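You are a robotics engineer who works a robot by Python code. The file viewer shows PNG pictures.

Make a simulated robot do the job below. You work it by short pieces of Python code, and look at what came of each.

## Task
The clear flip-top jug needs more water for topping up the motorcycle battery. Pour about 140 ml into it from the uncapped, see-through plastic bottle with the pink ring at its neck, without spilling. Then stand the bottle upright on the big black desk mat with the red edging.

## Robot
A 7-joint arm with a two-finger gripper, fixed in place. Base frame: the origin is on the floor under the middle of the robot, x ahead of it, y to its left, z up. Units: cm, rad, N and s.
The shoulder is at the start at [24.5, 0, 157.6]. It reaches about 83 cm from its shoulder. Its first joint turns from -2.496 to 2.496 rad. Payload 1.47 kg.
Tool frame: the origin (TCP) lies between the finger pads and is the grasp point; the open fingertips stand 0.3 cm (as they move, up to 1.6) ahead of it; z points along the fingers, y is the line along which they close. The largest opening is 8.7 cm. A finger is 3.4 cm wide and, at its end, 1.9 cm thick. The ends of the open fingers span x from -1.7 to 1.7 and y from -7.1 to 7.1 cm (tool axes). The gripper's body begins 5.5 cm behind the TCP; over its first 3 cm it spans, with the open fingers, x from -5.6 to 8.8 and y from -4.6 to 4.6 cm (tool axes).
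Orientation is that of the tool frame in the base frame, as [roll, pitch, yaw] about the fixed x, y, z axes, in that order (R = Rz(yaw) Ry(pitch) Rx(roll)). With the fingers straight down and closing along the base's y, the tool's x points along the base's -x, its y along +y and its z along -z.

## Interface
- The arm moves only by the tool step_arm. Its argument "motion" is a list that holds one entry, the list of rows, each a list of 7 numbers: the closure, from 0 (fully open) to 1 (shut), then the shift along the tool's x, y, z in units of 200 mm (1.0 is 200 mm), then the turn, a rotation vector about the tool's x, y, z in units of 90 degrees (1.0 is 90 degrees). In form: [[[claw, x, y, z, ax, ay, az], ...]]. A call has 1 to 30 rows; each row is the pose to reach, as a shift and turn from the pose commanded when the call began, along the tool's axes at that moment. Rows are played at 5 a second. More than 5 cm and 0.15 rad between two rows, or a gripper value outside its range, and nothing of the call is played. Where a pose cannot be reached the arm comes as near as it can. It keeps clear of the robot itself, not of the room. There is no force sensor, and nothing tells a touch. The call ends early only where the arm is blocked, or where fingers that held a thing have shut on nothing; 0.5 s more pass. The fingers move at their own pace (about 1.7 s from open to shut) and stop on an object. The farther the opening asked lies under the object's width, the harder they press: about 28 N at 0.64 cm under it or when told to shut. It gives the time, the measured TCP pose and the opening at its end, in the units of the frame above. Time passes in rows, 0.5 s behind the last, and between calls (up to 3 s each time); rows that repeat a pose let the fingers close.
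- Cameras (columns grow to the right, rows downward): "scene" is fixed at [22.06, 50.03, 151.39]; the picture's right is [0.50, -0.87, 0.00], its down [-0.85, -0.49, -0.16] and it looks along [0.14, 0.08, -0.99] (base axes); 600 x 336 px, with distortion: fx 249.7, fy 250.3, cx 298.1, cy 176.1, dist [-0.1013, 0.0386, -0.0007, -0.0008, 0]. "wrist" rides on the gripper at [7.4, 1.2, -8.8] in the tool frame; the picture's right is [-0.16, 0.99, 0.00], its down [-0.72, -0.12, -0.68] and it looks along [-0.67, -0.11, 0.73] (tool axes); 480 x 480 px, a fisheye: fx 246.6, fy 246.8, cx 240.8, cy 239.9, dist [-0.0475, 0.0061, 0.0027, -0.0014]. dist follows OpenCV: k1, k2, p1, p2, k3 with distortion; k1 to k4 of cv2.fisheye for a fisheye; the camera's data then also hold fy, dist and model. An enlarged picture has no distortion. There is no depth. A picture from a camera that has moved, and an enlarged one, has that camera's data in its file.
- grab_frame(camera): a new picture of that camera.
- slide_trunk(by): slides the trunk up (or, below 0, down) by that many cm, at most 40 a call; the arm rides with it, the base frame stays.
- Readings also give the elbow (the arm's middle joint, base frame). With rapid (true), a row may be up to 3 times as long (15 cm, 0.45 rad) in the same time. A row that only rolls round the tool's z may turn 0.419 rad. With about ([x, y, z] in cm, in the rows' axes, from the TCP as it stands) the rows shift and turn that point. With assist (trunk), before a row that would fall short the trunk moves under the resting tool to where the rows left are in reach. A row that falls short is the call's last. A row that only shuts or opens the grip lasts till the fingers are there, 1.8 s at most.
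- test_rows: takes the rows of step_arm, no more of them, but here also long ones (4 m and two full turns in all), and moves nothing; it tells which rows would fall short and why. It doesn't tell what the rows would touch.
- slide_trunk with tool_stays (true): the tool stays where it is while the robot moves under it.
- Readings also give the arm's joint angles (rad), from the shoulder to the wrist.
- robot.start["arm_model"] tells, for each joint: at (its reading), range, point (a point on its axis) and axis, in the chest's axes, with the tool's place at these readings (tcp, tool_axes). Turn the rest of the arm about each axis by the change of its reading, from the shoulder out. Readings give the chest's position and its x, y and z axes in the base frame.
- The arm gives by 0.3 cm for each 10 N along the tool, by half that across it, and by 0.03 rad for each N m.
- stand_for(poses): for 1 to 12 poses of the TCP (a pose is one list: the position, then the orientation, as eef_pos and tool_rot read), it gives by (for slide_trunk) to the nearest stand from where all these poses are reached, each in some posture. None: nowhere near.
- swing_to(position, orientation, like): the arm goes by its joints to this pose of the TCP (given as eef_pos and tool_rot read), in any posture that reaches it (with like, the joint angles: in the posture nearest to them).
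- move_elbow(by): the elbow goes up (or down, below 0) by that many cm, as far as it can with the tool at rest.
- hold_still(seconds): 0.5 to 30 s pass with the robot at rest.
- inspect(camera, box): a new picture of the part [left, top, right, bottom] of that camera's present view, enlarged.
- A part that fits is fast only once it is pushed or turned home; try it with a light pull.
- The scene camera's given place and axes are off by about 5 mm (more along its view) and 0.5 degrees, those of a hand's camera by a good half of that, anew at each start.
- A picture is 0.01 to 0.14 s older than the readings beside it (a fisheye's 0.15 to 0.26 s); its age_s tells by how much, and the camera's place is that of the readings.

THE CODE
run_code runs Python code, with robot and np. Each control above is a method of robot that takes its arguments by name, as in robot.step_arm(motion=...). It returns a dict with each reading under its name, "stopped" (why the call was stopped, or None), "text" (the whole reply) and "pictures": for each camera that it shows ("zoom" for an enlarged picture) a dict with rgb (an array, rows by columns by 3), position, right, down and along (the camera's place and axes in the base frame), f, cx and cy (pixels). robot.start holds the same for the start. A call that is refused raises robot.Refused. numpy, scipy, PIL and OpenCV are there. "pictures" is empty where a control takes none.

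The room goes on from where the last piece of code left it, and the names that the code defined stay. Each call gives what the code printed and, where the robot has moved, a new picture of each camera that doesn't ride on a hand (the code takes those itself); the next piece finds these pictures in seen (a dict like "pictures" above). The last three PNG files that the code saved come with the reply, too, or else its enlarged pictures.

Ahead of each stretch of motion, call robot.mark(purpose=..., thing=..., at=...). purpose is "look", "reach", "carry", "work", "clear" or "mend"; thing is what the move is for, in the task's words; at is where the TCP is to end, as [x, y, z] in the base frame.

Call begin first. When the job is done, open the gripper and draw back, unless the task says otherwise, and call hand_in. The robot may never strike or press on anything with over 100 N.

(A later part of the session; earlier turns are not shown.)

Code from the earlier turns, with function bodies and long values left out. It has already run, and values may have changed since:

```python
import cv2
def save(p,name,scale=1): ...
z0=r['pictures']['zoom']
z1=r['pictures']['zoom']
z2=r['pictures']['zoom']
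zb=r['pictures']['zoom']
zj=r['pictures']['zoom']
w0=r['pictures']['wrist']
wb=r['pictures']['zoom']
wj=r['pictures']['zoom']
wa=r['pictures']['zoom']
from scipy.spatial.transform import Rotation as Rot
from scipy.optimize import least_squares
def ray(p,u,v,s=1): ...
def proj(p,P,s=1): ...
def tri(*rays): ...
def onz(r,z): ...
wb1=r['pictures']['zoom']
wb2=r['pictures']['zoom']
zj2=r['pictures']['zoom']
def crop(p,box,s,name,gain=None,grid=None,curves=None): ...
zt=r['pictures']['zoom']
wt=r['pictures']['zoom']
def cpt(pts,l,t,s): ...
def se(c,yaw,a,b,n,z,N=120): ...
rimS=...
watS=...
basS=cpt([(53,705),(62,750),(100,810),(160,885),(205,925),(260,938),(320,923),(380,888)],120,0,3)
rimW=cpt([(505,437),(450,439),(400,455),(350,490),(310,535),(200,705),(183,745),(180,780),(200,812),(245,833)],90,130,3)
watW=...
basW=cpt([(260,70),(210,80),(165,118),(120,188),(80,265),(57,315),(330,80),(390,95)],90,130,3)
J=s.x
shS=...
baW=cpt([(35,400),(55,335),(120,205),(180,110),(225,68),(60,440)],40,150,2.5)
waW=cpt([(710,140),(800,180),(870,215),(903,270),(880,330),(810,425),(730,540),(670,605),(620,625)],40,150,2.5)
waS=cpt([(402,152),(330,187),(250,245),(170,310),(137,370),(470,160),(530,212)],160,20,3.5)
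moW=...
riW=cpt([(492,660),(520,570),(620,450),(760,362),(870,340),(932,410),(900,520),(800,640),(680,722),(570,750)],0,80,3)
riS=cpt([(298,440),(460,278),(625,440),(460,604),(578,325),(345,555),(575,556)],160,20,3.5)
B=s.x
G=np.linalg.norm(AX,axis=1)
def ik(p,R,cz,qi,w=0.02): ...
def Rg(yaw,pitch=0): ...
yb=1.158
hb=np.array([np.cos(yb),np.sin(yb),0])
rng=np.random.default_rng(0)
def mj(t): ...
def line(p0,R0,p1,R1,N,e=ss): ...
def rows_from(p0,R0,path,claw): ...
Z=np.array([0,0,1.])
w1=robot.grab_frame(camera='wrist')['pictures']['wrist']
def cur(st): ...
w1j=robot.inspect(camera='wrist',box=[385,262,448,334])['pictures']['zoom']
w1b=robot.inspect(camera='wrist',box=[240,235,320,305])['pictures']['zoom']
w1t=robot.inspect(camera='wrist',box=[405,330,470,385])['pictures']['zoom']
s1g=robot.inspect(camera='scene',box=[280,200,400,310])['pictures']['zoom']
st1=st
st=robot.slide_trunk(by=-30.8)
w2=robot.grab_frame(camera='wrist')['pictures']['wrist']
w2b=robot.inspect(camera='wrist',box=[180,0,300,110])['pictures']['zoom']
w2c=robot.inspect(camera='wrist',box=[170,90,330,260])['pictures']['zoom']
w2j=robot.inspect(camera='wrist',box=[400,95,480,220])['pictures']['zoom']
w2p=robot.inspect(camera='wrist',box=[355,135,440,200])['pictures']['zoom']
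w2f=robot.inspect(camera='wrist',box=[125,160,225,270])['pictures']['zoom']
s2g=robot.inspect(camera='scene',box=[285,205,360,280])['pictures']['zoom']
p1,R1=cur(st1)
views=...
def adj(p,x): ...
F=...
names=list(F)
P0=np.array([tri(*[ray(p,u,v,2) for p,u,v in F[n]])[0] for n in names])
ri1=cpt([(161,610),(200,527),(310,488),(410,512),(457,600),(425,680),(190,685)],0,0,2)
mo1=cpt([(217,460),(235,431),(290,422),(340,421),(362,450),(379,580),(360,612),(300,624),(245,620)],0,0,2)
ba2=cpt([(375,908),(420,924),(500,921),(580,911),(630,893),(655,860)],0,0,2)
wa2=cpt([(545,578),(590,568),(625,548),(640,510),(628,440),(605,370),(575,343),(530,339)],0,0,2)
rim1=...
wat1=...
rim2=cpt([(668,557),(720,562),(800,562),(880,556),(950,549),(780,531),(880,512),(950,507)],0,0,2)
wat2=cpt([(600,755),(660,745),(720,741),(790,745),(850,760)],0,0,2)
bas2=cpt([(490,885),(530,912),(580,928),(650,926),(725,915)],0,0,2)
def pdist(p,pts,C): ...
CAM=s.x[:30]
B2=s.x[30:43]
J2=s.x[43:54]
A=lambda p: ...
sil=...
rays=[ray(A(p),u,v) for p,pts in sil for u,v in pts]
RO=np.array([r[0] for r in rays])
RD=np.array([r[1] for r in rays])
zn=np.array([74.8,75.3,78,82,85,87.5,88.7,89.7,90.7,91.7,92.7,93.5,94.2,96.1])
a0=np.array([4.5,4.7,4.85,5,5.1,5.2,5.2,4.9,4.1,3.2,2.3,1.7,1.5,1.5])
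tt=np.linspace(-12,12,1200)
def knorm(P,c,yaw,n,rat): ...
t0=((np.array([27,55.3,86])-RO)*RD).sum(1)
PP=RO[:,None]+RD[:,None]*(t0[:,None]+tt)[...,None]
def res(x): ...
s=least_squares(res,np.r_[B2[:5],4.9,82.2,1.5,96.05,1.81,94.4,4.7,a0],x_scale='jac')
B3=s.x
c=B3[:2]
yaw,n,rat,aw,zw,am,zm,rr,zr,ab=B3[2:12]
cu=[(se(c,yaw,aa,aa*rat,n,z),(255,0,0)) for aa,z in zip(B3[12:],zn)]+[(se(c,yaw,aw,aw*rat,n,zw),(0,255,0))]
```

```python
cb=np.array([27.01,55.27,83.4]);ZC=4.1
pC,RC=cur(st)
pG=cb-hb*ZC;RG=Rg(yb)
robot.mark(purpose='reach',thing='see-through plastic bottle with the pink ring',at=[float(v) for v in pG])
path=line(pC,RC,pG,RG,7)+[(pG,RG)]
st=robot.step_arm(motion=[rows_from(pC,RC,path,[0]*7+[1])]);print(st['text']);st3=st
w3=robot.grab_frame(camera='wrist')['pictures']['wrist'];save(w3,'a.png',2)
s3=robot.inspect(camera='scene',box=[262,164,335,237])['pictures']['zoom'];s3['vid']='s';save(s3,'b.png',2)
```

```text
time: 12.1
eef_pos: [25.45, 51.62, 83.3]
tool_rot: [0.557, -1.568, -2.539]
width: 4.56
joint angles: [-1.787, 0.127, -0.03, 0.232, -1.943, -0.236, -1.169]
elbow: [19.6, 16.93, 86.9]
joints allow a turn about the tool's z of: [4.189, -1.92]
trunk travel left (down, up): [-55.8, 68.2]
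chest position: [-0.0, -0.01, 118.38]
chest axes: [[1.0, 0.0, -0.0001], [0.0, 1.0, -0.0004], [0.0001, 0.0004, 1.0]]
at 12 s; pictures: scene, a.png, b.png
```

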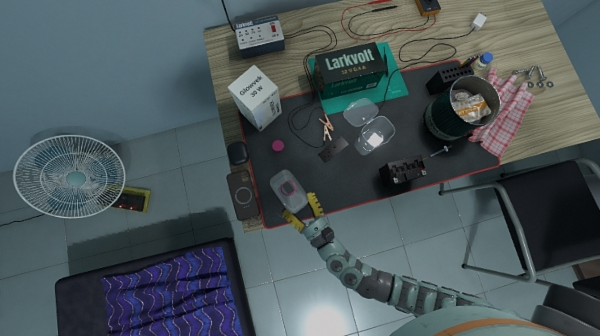

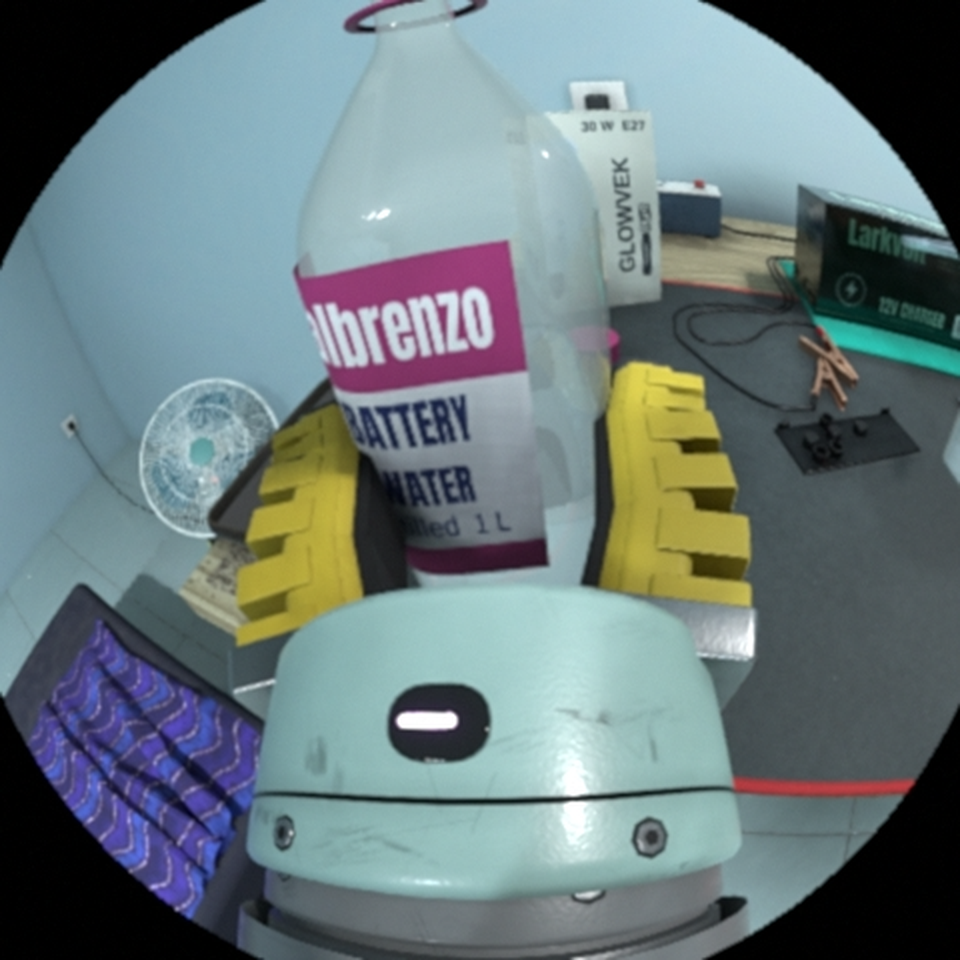

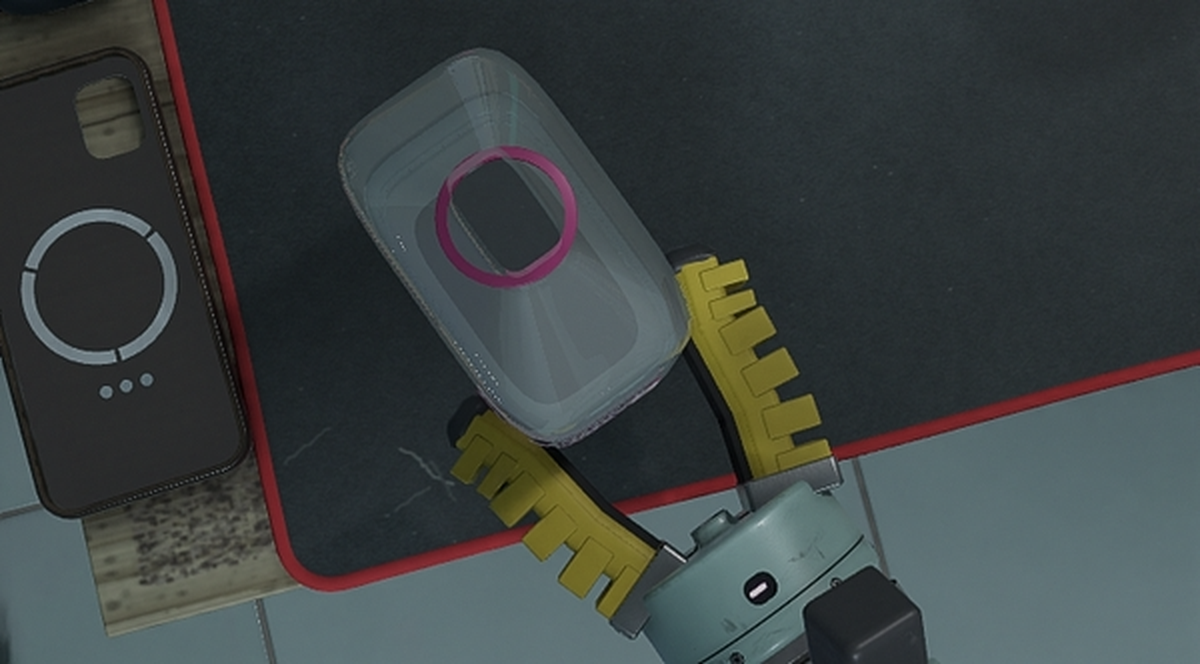

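```python
p3,R3=cur(st3)
s3b=robot.inspect(camera='scene',box=[277,188,327,238])['pictures']['zoom'];s3b['vid']='s'
cu=[(se(B3[:2],yb,5.2,3.15,5.6,84.8),(255,0,0)),(se(B3[:2],0,1.81,1.81,2,94.43,40),(0,255,0))]
crop(A(s3b),(110,0,490,332),3,'a.png',gain=(10,150),grid=20,curves=cu)
for nm,(u,v),dx in [('R tip',(675,270),1.4),('R mid',(722,392),1.4),('R base',(750,480),1.4),('L tip',(490,408),1.4),('L mid',(590,500),1.4),('L base',(657,548),1.4),('ring',(506,217),94.43-83.3)]:
    print(nm,R3.T@(onz(ray(A(s3),u,v,2),p3[2]+dx)-p3))
print(R3.T@(np.r_[B3[:2],94.43]-p3))
w3b=robot.inspect(camera='wrist',box=[110,150,390,330])['pictures']['zoom'];save(w3b,'b.png',2)
```

```text
R tip [1.392 3.462 1.052]
R mid [ 1.403  2.463 -2.63 ]
R base [ 1.41   1.615 -5.147]
L tip [ 1.403 -3.29   0.965]
L mid [ 1.411 -2.48  -2.885]
L base [ 1.415 -1.714 -5.127]
ring [11.12  -0.037  4.153]
[11.121 -0.011  3.982]
at 12 s; pictures: a.png, b.png
```

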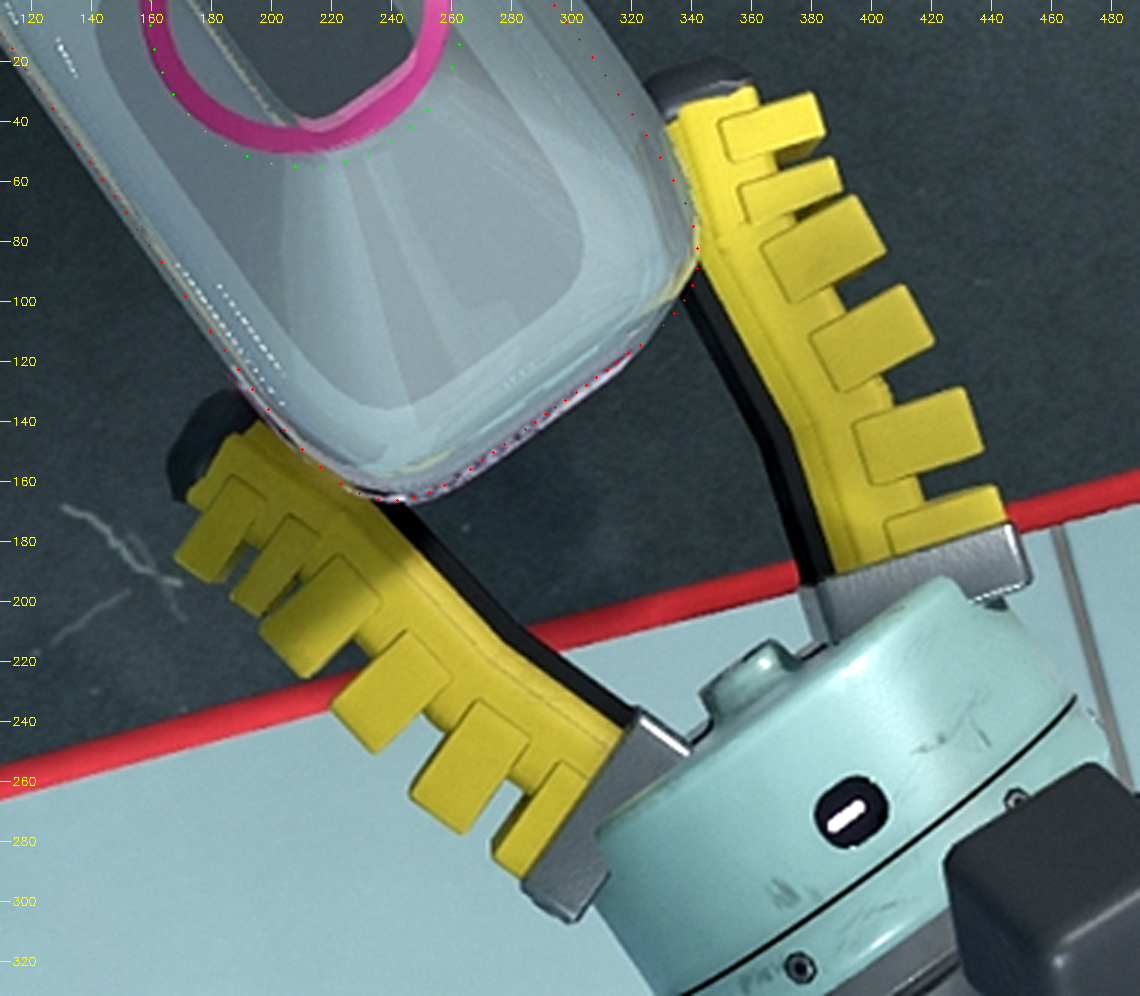

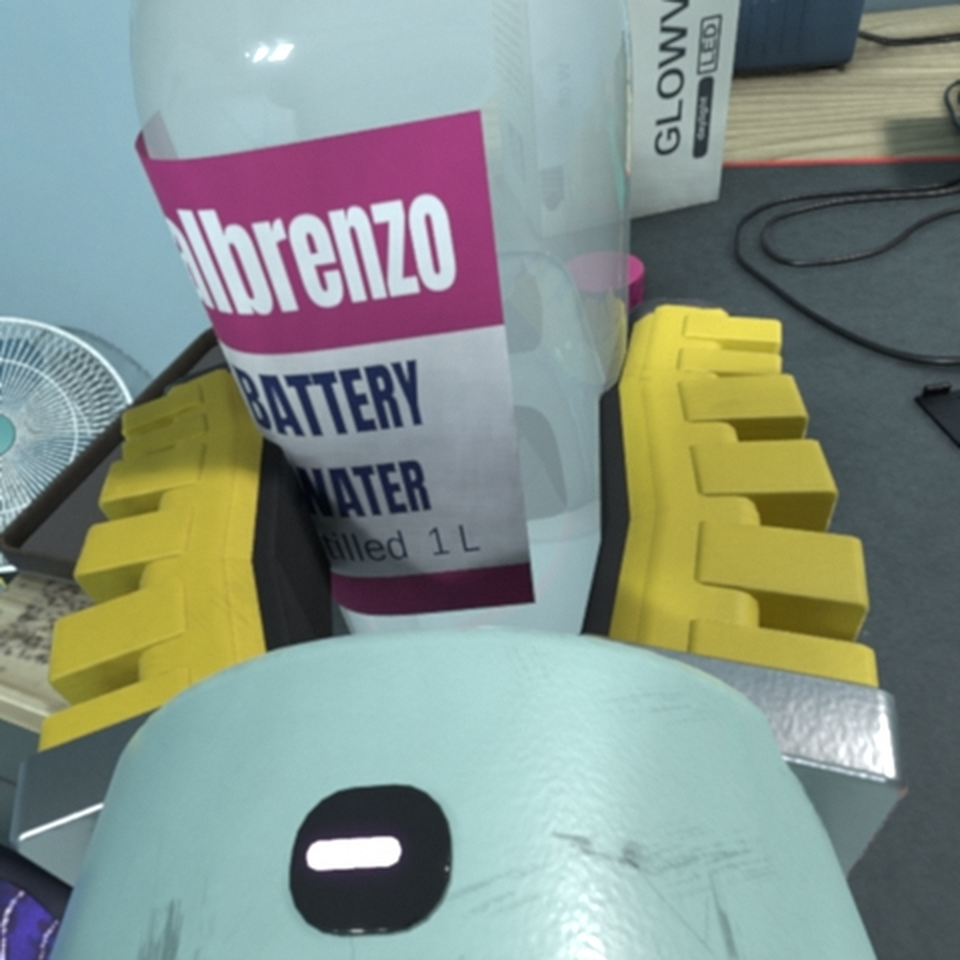

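```python
robot.mark(purpose='carry',thing='see-through plastic bottle with the pink ring',at=[42.0,35.0,95.0])
st=robot.slide_trunk(by=1.5);print(st['text']);st4=st
w4b=robot.inspect(camera='wrist',box=[110,150,390,330])['pictures']['zoom'];save(w4b,'a.png',2)
r=robot.inspect(camera='scene',box=[262,164,335,237]);s4=r['pictures']['zoom'];s4['vid']='s';save(s4,'b.png',2);print(r['text'])
p4,R4=cur(st)
def ringc(p):
    a=np.array(p['rgb']).astype(int);m=((a[...,0]-a[...,1]>45)&(a[...,2]-a[...,1]>15)).astype(np.uint8)
    n,lab,stt,cen=cv2.connectedComponentsWithStats(m);i=1+np.argmax(stt[1:,2]*stt[1:,3])
    pts=np.argwhere(lab==i)[:,::-1].astype(np.float32);h=cv2.convexHull(pts);return cv2.fitEllipse(h)
for s_,p_,R_ in [(s3,p3,R3),(s4,p4,R4)]:
    e=ringc(s_);print(e,R_.T@(onz(ray(A(s_),*e[0]),p_[2]+11.12)-p_))
```

```text
time: 14.0
eef_pos: [25.47, 51.5, 84.97]
tool_rot: [1.439, -1.568, 2.863]
width: 3.5
joint angles: [-1.777, 0.126, -0.037, 0.236, -1.946, -0.234, -1.182]
elbow: [19.52, 16.65, 88.36]
trunk travel left (down, up): [-57.3, 66.7]
chest position: [-0.1, -0.12, 119.92]
chest axes: [[1.0, 0.0, -0.0001], [0.0, 1.0, -0.0002], [0.0001, 0.0002, 1.0]]
4.52 times; it has an f, cx and cy of its own
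((253.1928253173828, 108.03768157958984), (68.5379867553711, 68.9617691040039), 72.1789321899414) [11.11  -0.013  4.15 ]
((216.18853759765625, 56.650535583496094), (64.16173553466797, 68.46508026123047), 59.272098541259766) [11.118 -0.123  7.182]
at 14 s; pictures: scene, a.png, b.png
```

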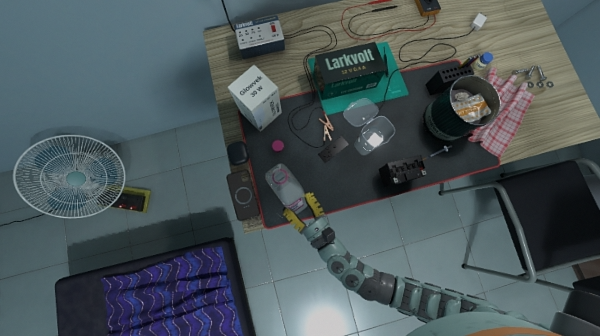

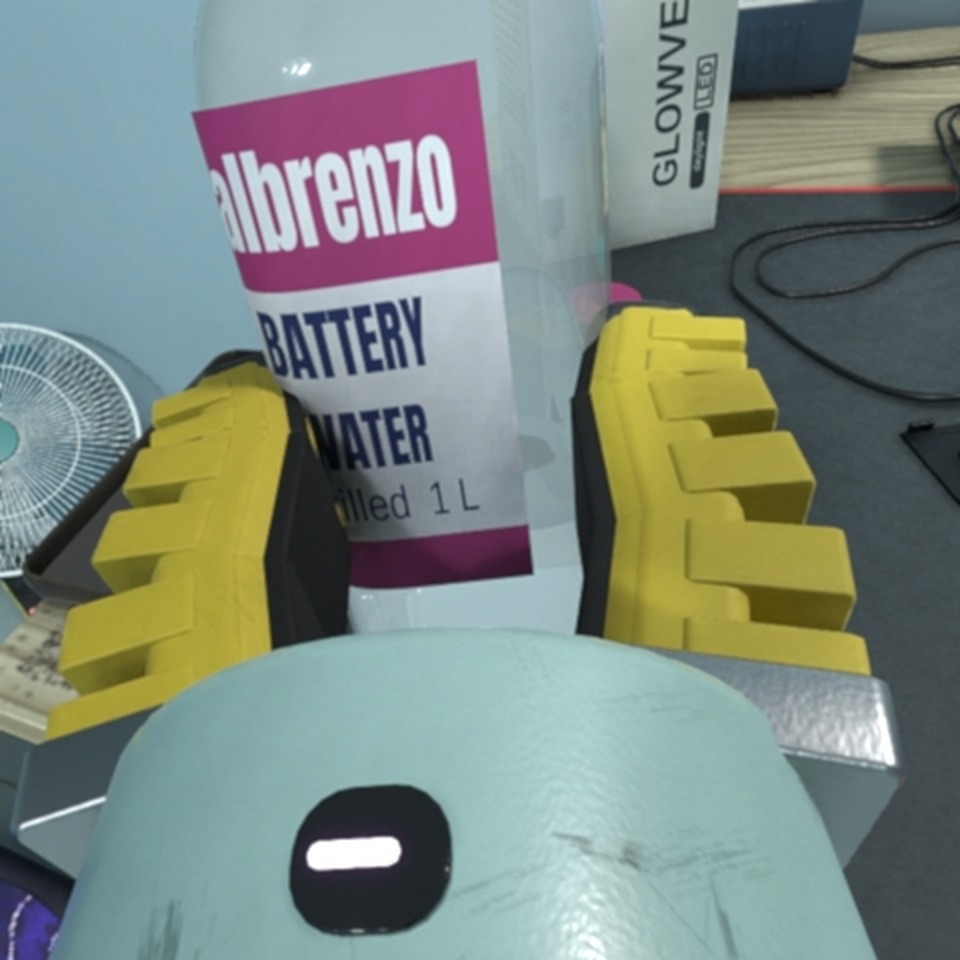

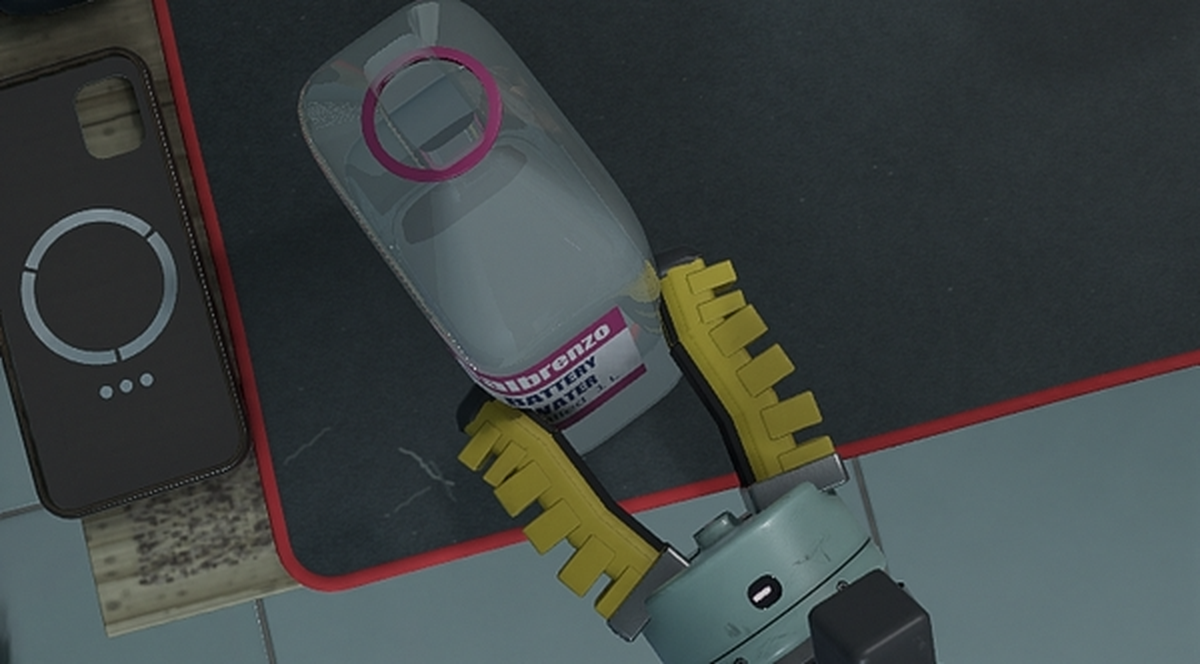

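```python
s4b=robot.inspect(camera='scene',box=[277,188,327,238])['pictures']['zoom'];s4b['vid']='s'
robot.mark(purpose='mend',thing='see-through plastic bottle with the pink ring',at=[float(v) for v in pG])
pC,RC=cur(st)
path=line(pC,RC,pC-Z*1.55,RC,8)
path+= [path[-1]]*3
cl=list(np.linspace(0.66,0.47,8))+[0.42,0.36,0.30]
st=robot.step_arm(motion=[rows_from(pC,RC,path,cl)]);print(st['text']);st5=st
s5b=robot.inspect(camera='scene',box=[277,188,327,238])['pictures']['zoom'];s5b['vid']='s'
s5=robot.inspect(camera='scene',box=[262,164,335,237])['pictures']['zoom'];s5['vid']='s';save(s5,'c.png',2)
crop(A(s4b),(110,0,490,332),3,'a.png',gain=(10,150),grid=20)
crop(A(s5b),(110,0,490,332),3,'b.png',gain=(10,150),grid=20)
p5,R5=cur(st);e=ringc(s5);P=onz(ray(A(s5),*e[0]),94.43);print(P,R5.T@(P-p5))
```

```text
time: 16.4
eef_pos: [25.42, 51.63, 83.38]
tool_rot: [0.396, -1.566, -2.385]
width: 6.27
joint angles: [-1.836, 0.141, -0.003, 0.199, -1.984, -0.253, -1.038]
elbow: [19.79, 17.04, 88.45]
joints allow a turn about the tool's z of: [4.014, -1.92]
trunk travel left (down, up): [-57.3, 66.7]
chest position: [-0.09, -0.11, 119.92]
chest axes: [[1.0, 0.0, 0.0], [0.0, 1.0, 0.0], [0.0, 0.0, 1.0]]
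[27.306 56.03  94.43 ] [11.029 -0.043  4.836]
at 16 s; pictures: scene, c.png, a.png, b.png
```

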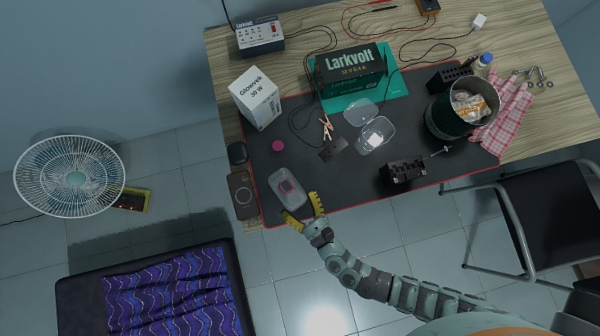

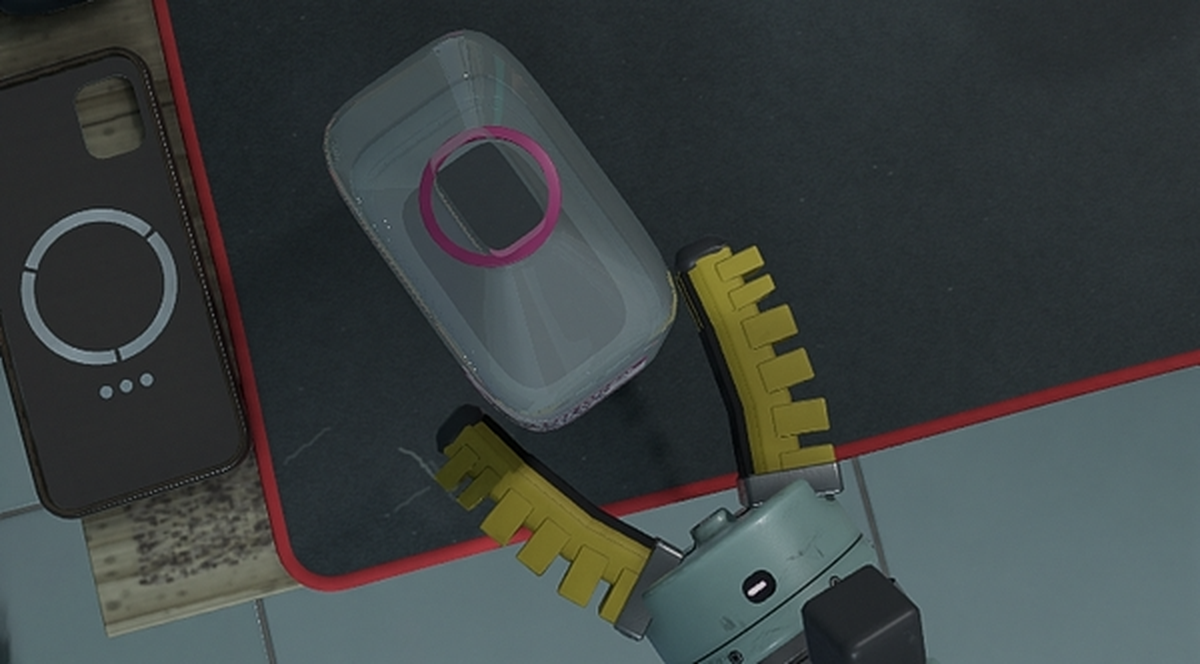

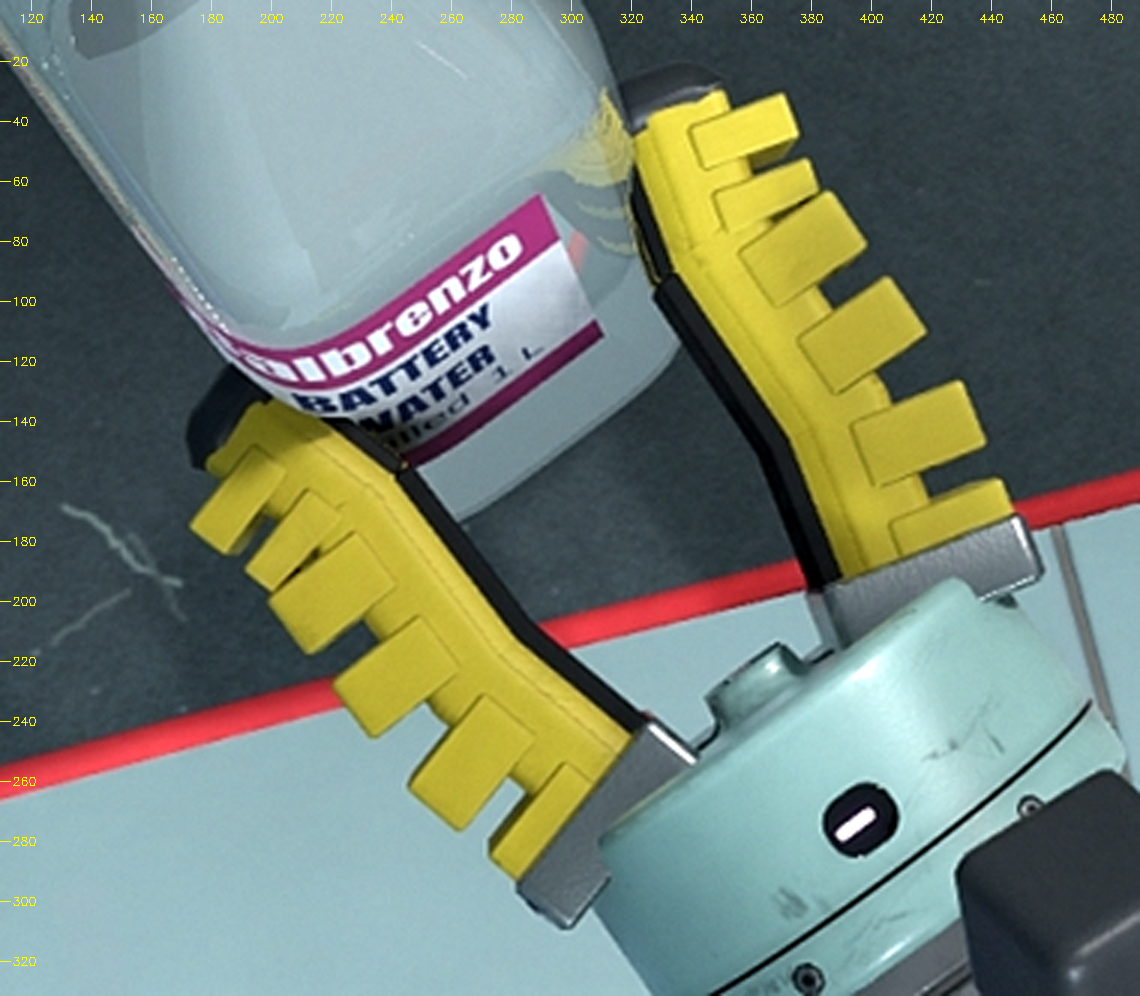

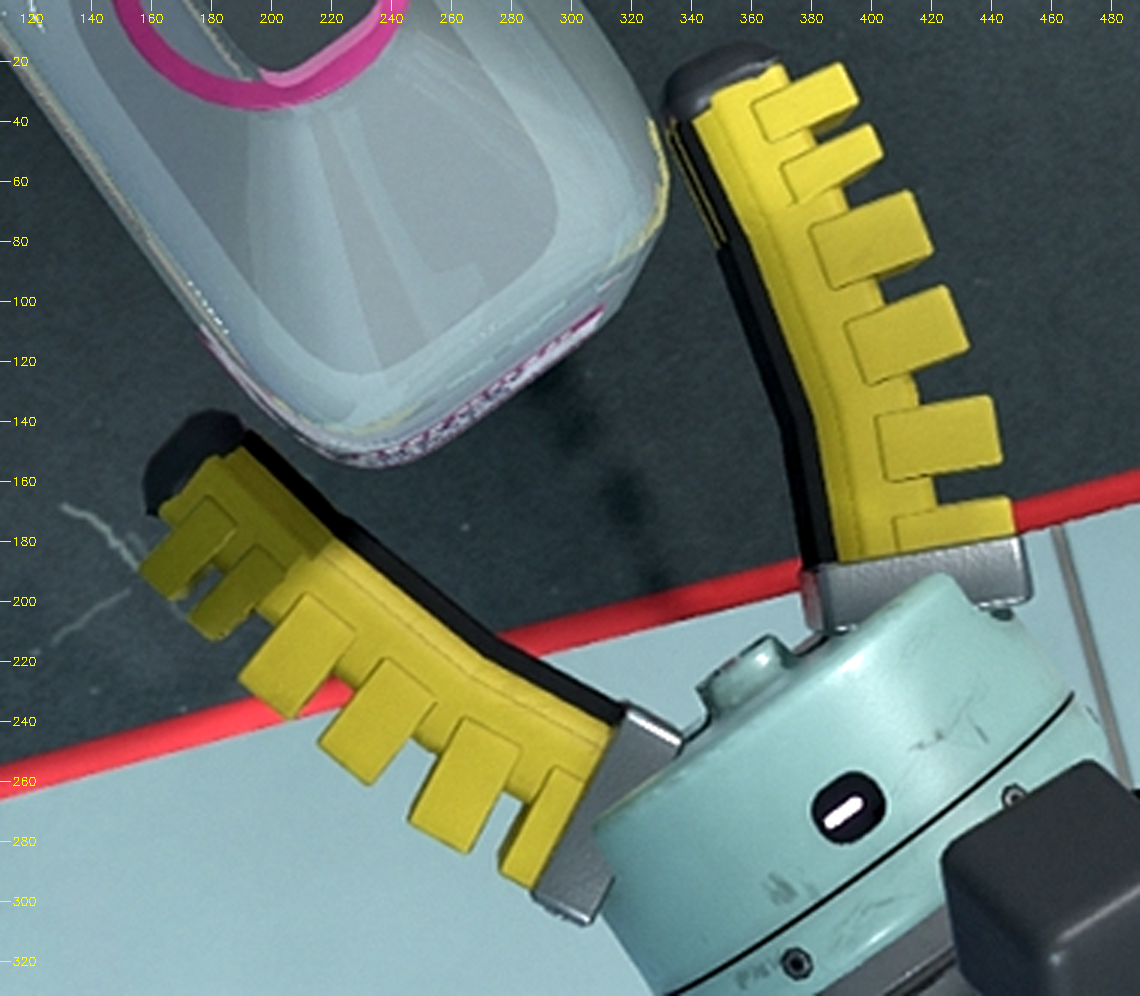

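```python
cb=np.array([27.31,56.03,83.4]);ZC=1.3
pG=cb-hb*ZC
pC,RC=cur(st)
path=[(pC+(pG-pC)*mj(k/8),RG) for k in range(1,9)]
print(robot.test_rows(motion=[rows_from(pC,RC,path,0)])['text'])
q,e=ik(pG,RG,119.92,np.array(st['joint angles']),w=0.005);print(q*G,e)
if e<0.01:
    robot.mark(purpose='mend',thing='see-through plastic bottle with the pink ring',at=[float(v) for v in pG])
    st=robot.step_arm(motion=[rows_from(pC,RC,path+[path[-1]],[0]*8+[1])]);print(st['text']);st6=st
    s6b=robot.inspect(camera='scene',box=[267,175,322,230])['pictures']['zoom'];s6b['vid']='s'
    s6=robot.inspect(camera='scene',box=[255,157,328,230])['pictures']['zoom'];s6['vid']='s'
    crop(A(s6b),(110,0,490,332),3,'a.png',gain=(10,150),grid=20)
    w6b=robot.inspect(camera='wrist',box=[110,150,390,330])['pictures']['zoom'];save(w6b,'b.png',2)
    p6,R6=cur(st);e=ringc(s6);P=onz(ray(A(s6),*e[0]),94.43);print(P,R6.T@(P-p6))
```

```text
every row is in reach
[-1.828  0.626  0.054  0.444 -2.117 -0.771 -0.813] 7.193815118283836e-05
time: 19.5
eef_pos: [26.89, 54.87, 83.4]
tool_rot: [-1.562, -1.565, -0.416]
width: 6.81
joint angles: [-1.887, 0.202, 0.058, 0.117, -2.059, -0.253, -0.813]
elbow: [20.17, 20.92, 90.1]
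joints allow a turn about the tool's z of: [3.84, -2.269]
trunk travel left (down, up): [-57.3, 66.7]
chest position: [-0.09, -0.11, 119.92]
chest axes: [[1.0, 0.0, 0.0], [0.0, 1.0, 0.0], [0.0, 0.0, 1.0]]
[27.291 55.931 94.43 ] [11.029 -0.116  1.133]
at 20 s; pictures: scene, a.png, b.png
```

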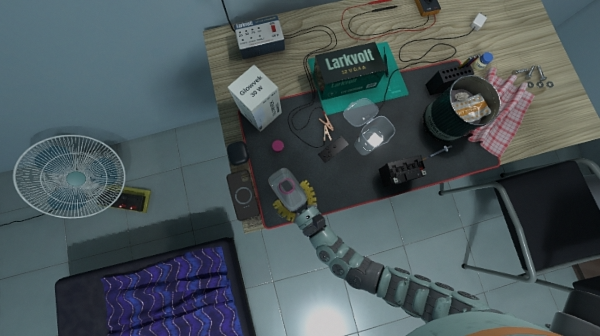

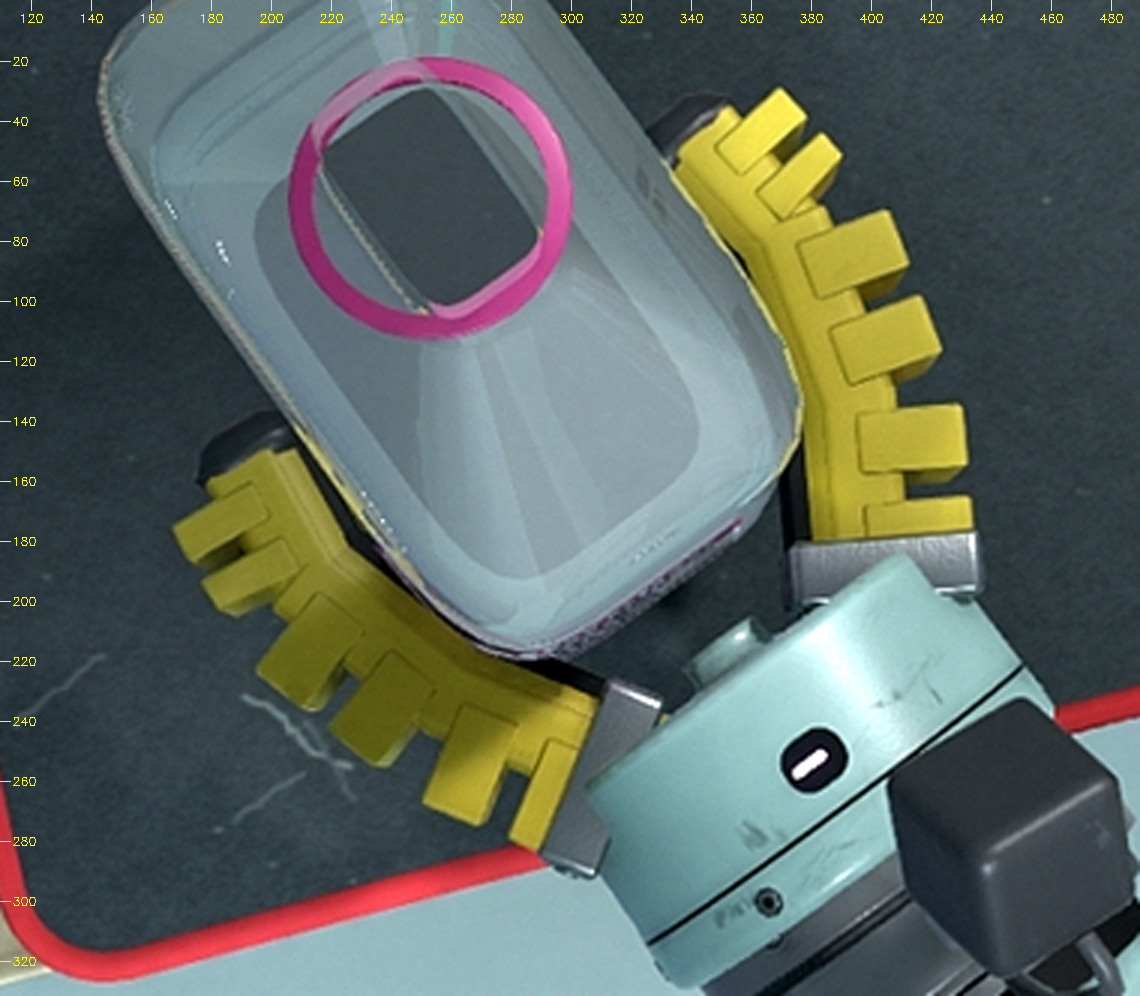

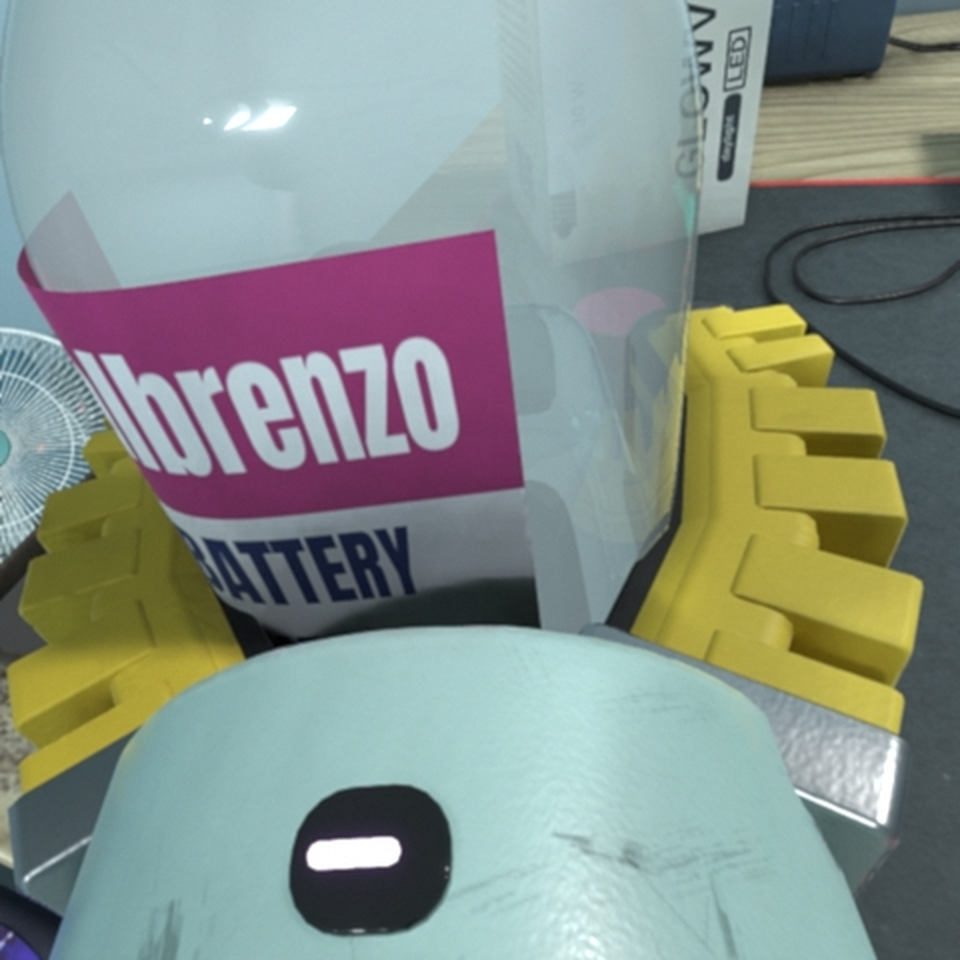

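```python
robot.mark(purpose='carry',thing='see-through plastic bottle with the pink ring',at=[42.0,35.0,95.0])
st=robot.slide_trunk(by=1.5);print(st['text']);st7=st
w7b=robot.inspect(camera='wrist',box=[110,150,390,330])['pictures']['zoom'];save(w7b,'a.png',2)
s7=robot.inspect(camera='scene',box=[255,157,328,230])['pictures']['zoom'];s7['vid']='s';save(s7,'b.png',2)
p7,R7=cur(st);e=ringc(s7);P=onz(ray(A(s7),*e[0]),p7[2]+11.03);print(P,R7.T@(P-p7))
```

```text
time: 20.4
eef_pos: [26.73, 54.7, 84.73]
tool_rot: [-2.266, -1.564, 0.291]
width: 6.81
joint angles: [-1.906, 0.202, 0.066, 0.119, -2.035, -0.251, -0.822]
elbow: [20.19, 20.75, 91.46]
trunk travel left (down, up): [-58.8, 65.2]
chest position: [0.03, -0.04, 121.27]
chest axes: [[1.0, 0.0, -0.0005], [0.0, 1.0, -0.0007], [0.0005, 0.0007, 1.0]]
[27.213 55.898 95.76 ] [11.035 -0.084  1.243]
at 20 s; pictures: scene, a.png, b.png
```

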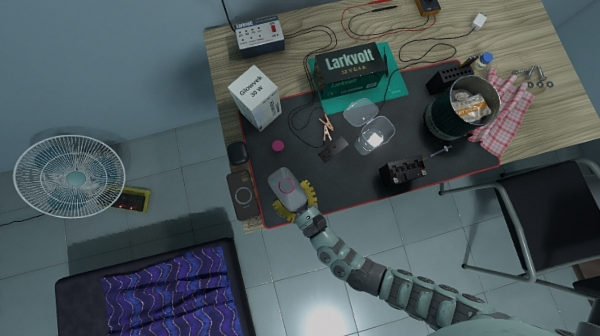

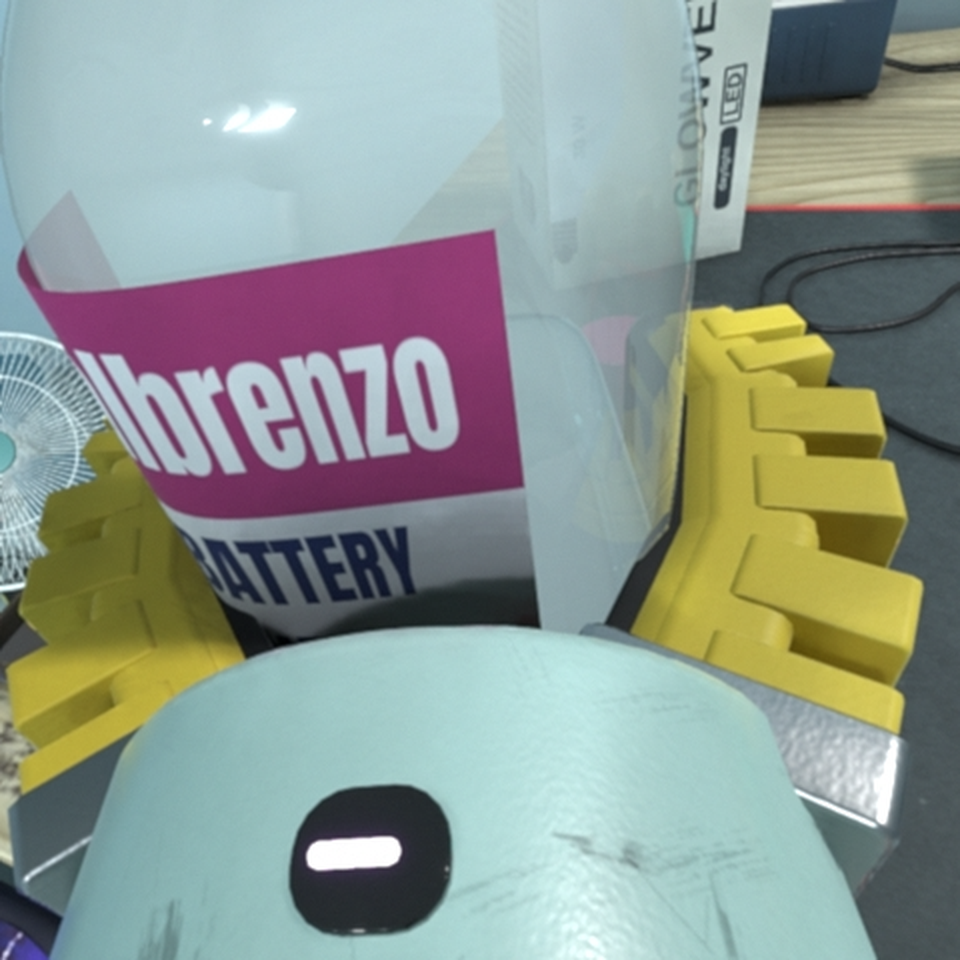

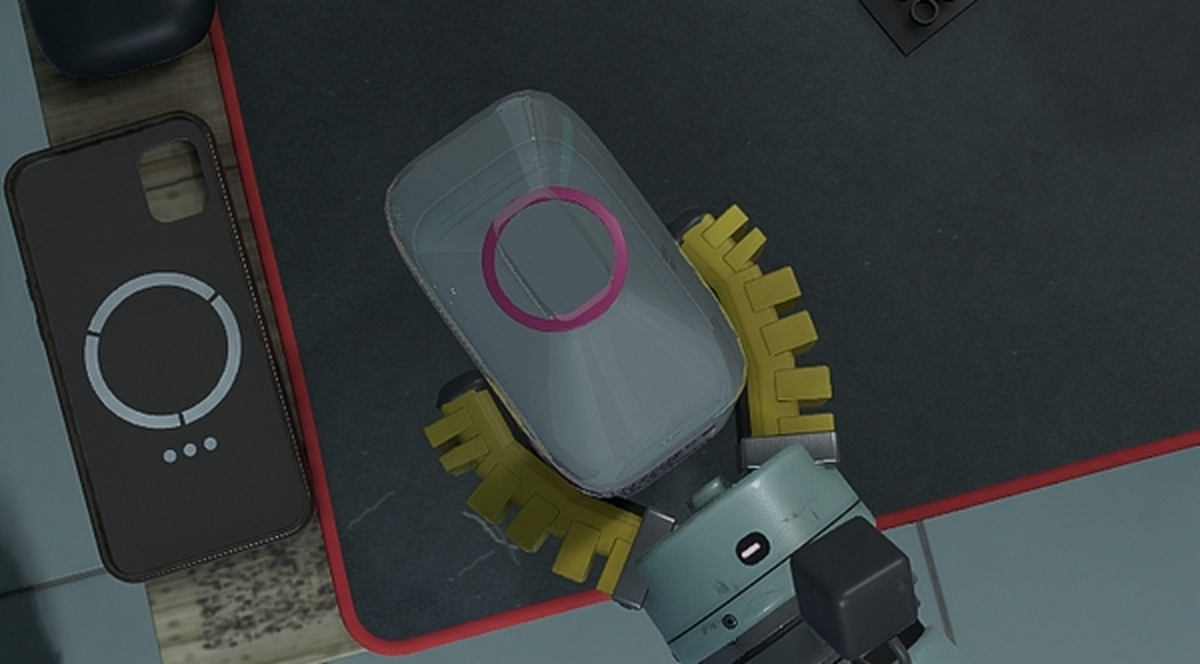

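```python
st=robot.slide_trunk(by=17);print(st['text']);st8=st
from scipy.special import gamma
hz=zn-74.8;ha=np.array([5.0,5.13,5.2,5.2,5.2,5.2,5.17,4.85,4.03,3.08,2.08,1.56,1.46,1.46])
def bottle_pts(w=0.08,rat=0.603,n=5.5,d=0.1):
    xs=np.arange(-5.2,5.2,d)+d/2;ys=np.arange(-3.2,3.2,d)+d/2;zs=np.arange(0.2,21.3,d)+d/2
    X,Y,Zz=np.meshgrid(xs,ys,zs,indexing='ij');Aa=np.interp(Zz,hz,ha)-w
    m=(np.abs(X/Aa)**n+np.abs(Y/Aa/rat)**n)<1
    return np.stack([X[m],Y[m],Zz[m]],1)+rng.uniform(-d/2,d/2,(m.sum(),3)),d**3
BP,dv=bottle_pts();V0=(BP[:,2]<7.38).sum()*dv;print('cap',len(BP)*dv,'V0',V0)
for th in range(80,98,1):
    t=np.radians(th);h=-BP[:,0]*np.sin(t)+BP[:,2]*np.cos(t)
    h1=-1.38*np.sin(t)+21.28*np.cos(t);h2=max(h1,-1.38*np.sin(t)+19.2*np.cos(t))
    print(th,round(V0-(h<h1).sum()*dv),round(V0-(h<h2).sum()*dv))
LIP=np.array([12.68,-0.1,2.62])
BS=np.vstack([se([0,0],0,a,a*0.605,5.5,z,40) for z in np.arange(0,21.4,0.5) for a in [np.interp(z,hz,ha)]])
BT=np.stack([BS[:,2]-8.6,BS[:,1]-0.1,BS[:,0]+1.2],1)
cj=np.array([J2[0],J2[1],0]);yp=0.62;hp=np.array([np.cos(yp),np.sin(yp),0])
from scipy.spatial import cKDTree
JS=np.vstack([se(cj,J2[2],a,a*J2[4],J2[3],z,80) for z in np.arange(75,87.3,0.3) for a in [np.interp(z,[75,87.2],[3.75,4.45])]]+[[[51.9,39.35,87.2]]])
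c1=np.array([48.4,35.92,83.3]);c2=np.array([55.3,28.54,83.3]);nn=np.array([-0.73,-0.683,0])
BAT=np.array([c1+(c2-c1)*u+nn*v for u in np.linspace(-0.03,1.03,30) for v in np.linspace(0,7,20)])
tj,tb=cKDTree(JS),cKDTree(BAT)
def clear(p,R): W=BT@R.T+p;return round(tj.query(W)[0].min(),1),round(tb.query(W)[0].min(),1),round(W[:,2].min(),1)
def pourpose(th,back=1.2):
    zl=89.3+0.25*np.logaddexp(0,(86-th)/2)*2
    R=Rg(yp,np.radians(th));return cj-hp*back+Z*zl-R@LIP,R
pC,RC=cur(st);pP,RP=pourpose(76);N=26
carry=[(pC+(pP-pC)*mj(k/N),Rg(yb+(yp-yb)*mj(k/N),np.radians(76)*mj(k/N))) for k in range(1,N+1)]
print(pP,np.array([clear(*c) for c in carry[::2]]).T)
print(np.array([clear(*pourpose(t)) for t in range(76,98,2)]).T)
print(robot.test_rows(motion=[rows_from(pC,RC,carry+[pourpose(t) for t in (83,90,97)],1)])['text'])
```

```text
time: 23.2
eef_pos: [26.76, 54.83, 101.8]
tool_rot: [-2.006, -1.565, 0.027]
width: 6.81
joint angles: [-1.761, 0.202, -0.005, 0.12, -2.168, -0.253, -0.822]
elbow: [20.13, 20.9, 108.84]
trunk travel left (down, up): [-75.8, 48.2]
chest position: [-0.07, -0.08, 138.39]
chest axes: [[1.0, 0.0, -0.0003], [0.0, 1.0, -0.0005], [0.0003, 0.0005, 1.0]]
cap 987.5400000000002 V0 432.6420000000001
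80 -143 -143
81 -120 -120
82 -96 -96
83 -73 -73
84 -49 -49
85 -26 -26
86 -3 -3
87 20 20
88 43 43
89 66 66
90 89 89
91 112 108
92 135 128
93 158 147
94 181 166
95 204 185
96 227 204
97 250 223
[41.939 34.63  91.278] [[22.7 22.3 21.3 19.4 16.8 14.2 11.4  8.3  5.1  3.   2.2  1.9  1.8]
 [26.6 26.2 25.1 23.1 20.4 17.1 13.2  9.5  6.6  4.3  2.8  2.   1.8]
 [93.2 93.  92.2 91.  89.3 87.5 85.9 84.7 83.9 83.5 83.3 83.2 83.2]]
[[ 1.8  1.7  1.6  1.5  1.4  1.3  1.4  1.4  1.5  1.7  1.8]
 [ 1.8  1.8  1.8  1.9  2.   2.1  2.3  2.5  2.7  3.   3.2]
 [83.2 83.4 83.6 83.8 84.1 84.5 85.  85.6 85.8 86.1 86.4]]
every row is in reach
at 23 s; pictures: scene
```

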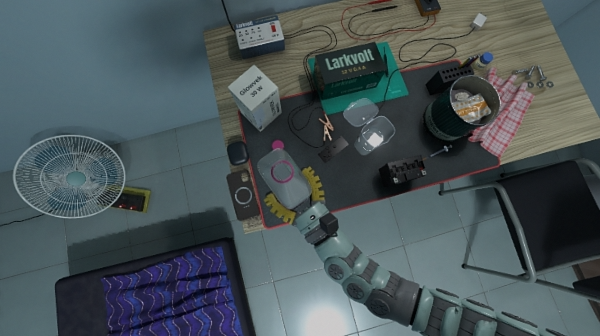

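```python
def pourpose(th,back=1.2):
    zl=89.55+0.25*np.logaddexp(0,(86-th)/2)*2
    R=Rg(yp,np.radians(th));return cj-hp*back+Z*zl-R@LIP,R
JBOX=[352,113,400,158]
j0=robot.inspect(camera='scene',box=JBOX)['pictures']['zoom'];j0['vid']='s'
pC,RC=cur(st);RC=RG.copy();pP,RP=pourpose(76);N=28
carry=[(pC+(pP-pC)*mj(k/N),Rg(yb+(yp-yb)*mj(k/N),np.radians(76)*mj(k/N))) for k in range(1,N+1)]
robot.mark(purpose='carry',thing='see-through plastic bottle with the pink ring',at=[float(v) for v in pP])
st=robot.step_arm(motion=[rows_from(pC,RC,carry,1)]);print(st['text'],st['stopped']);st9=st
CMD=(pP,RP)
def report(st):
    p,R=cur(st);print('tilt',np.degrees(np.arccos(R[2,0])),'roll',np.degrees(np.arcsin(R[2,1])),'lip',p+R@LIP,'err',p-CMD[0]);return p,R
p,R=report(st)
def bring(p,R,x,a,rat,n): C=se([0,0],0,a,a*rat,n,0,40);return np.stack([np.full(40,x),C[:,1]-0.1,C[:,0]+1.2],1)@R.T+p
j1=robot.inspect(camera='scene',box=JBOX)['pictures']['zoom'];j1['vid']='s'
crop(A(j1),(120,0,480,332),3,'a.png',gain=(30,170),grid=20,curves=[(bring(p,R,11.03,1.81,1,2),(0,255,0)),(bring(p,R,12.68,1.47,.605,5.5),(255,0,0))])
w9b=robot.inspect(camera='wrist',box=[110,150,390,330])['pictures']['zoom'];save(w9b,'b.png',2)
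w9=robot.grab_frame(camera='wrist')['pictures']['wrist'];save(w9,'c.png',2)
```

```text
time: 29.1
eef_pos: [42.04, 34.46, 91.44]
tool_rot: [-3.136, -0.241, 0.623]
width: 6.88
joint angles: [-0.649, 0.084, -0.456, 0.335, -0.923, -0.48, -2.934]
elbow: [27.26, 19.83, 113.56]
joints allow a turn about the tool's z of: [5.934, 0.0]
trunk travel left (down, up): [-75.8, 48.2]
chest position: [-0.04, 0.02, 138.35]
chest axes: [[1.0, 0.0, -0.0003], [0.0, 1.0, -0.0003], [0.0003, 0.0003, 1.0]] None
tilt 76.19171713734717 roll -0.3111747017674122 lip [52.481 42.103 91.923] err [ 0.101 -0.17  -0.088]
at 30 s; pictures: scene, a.png, b.png, c.png
```

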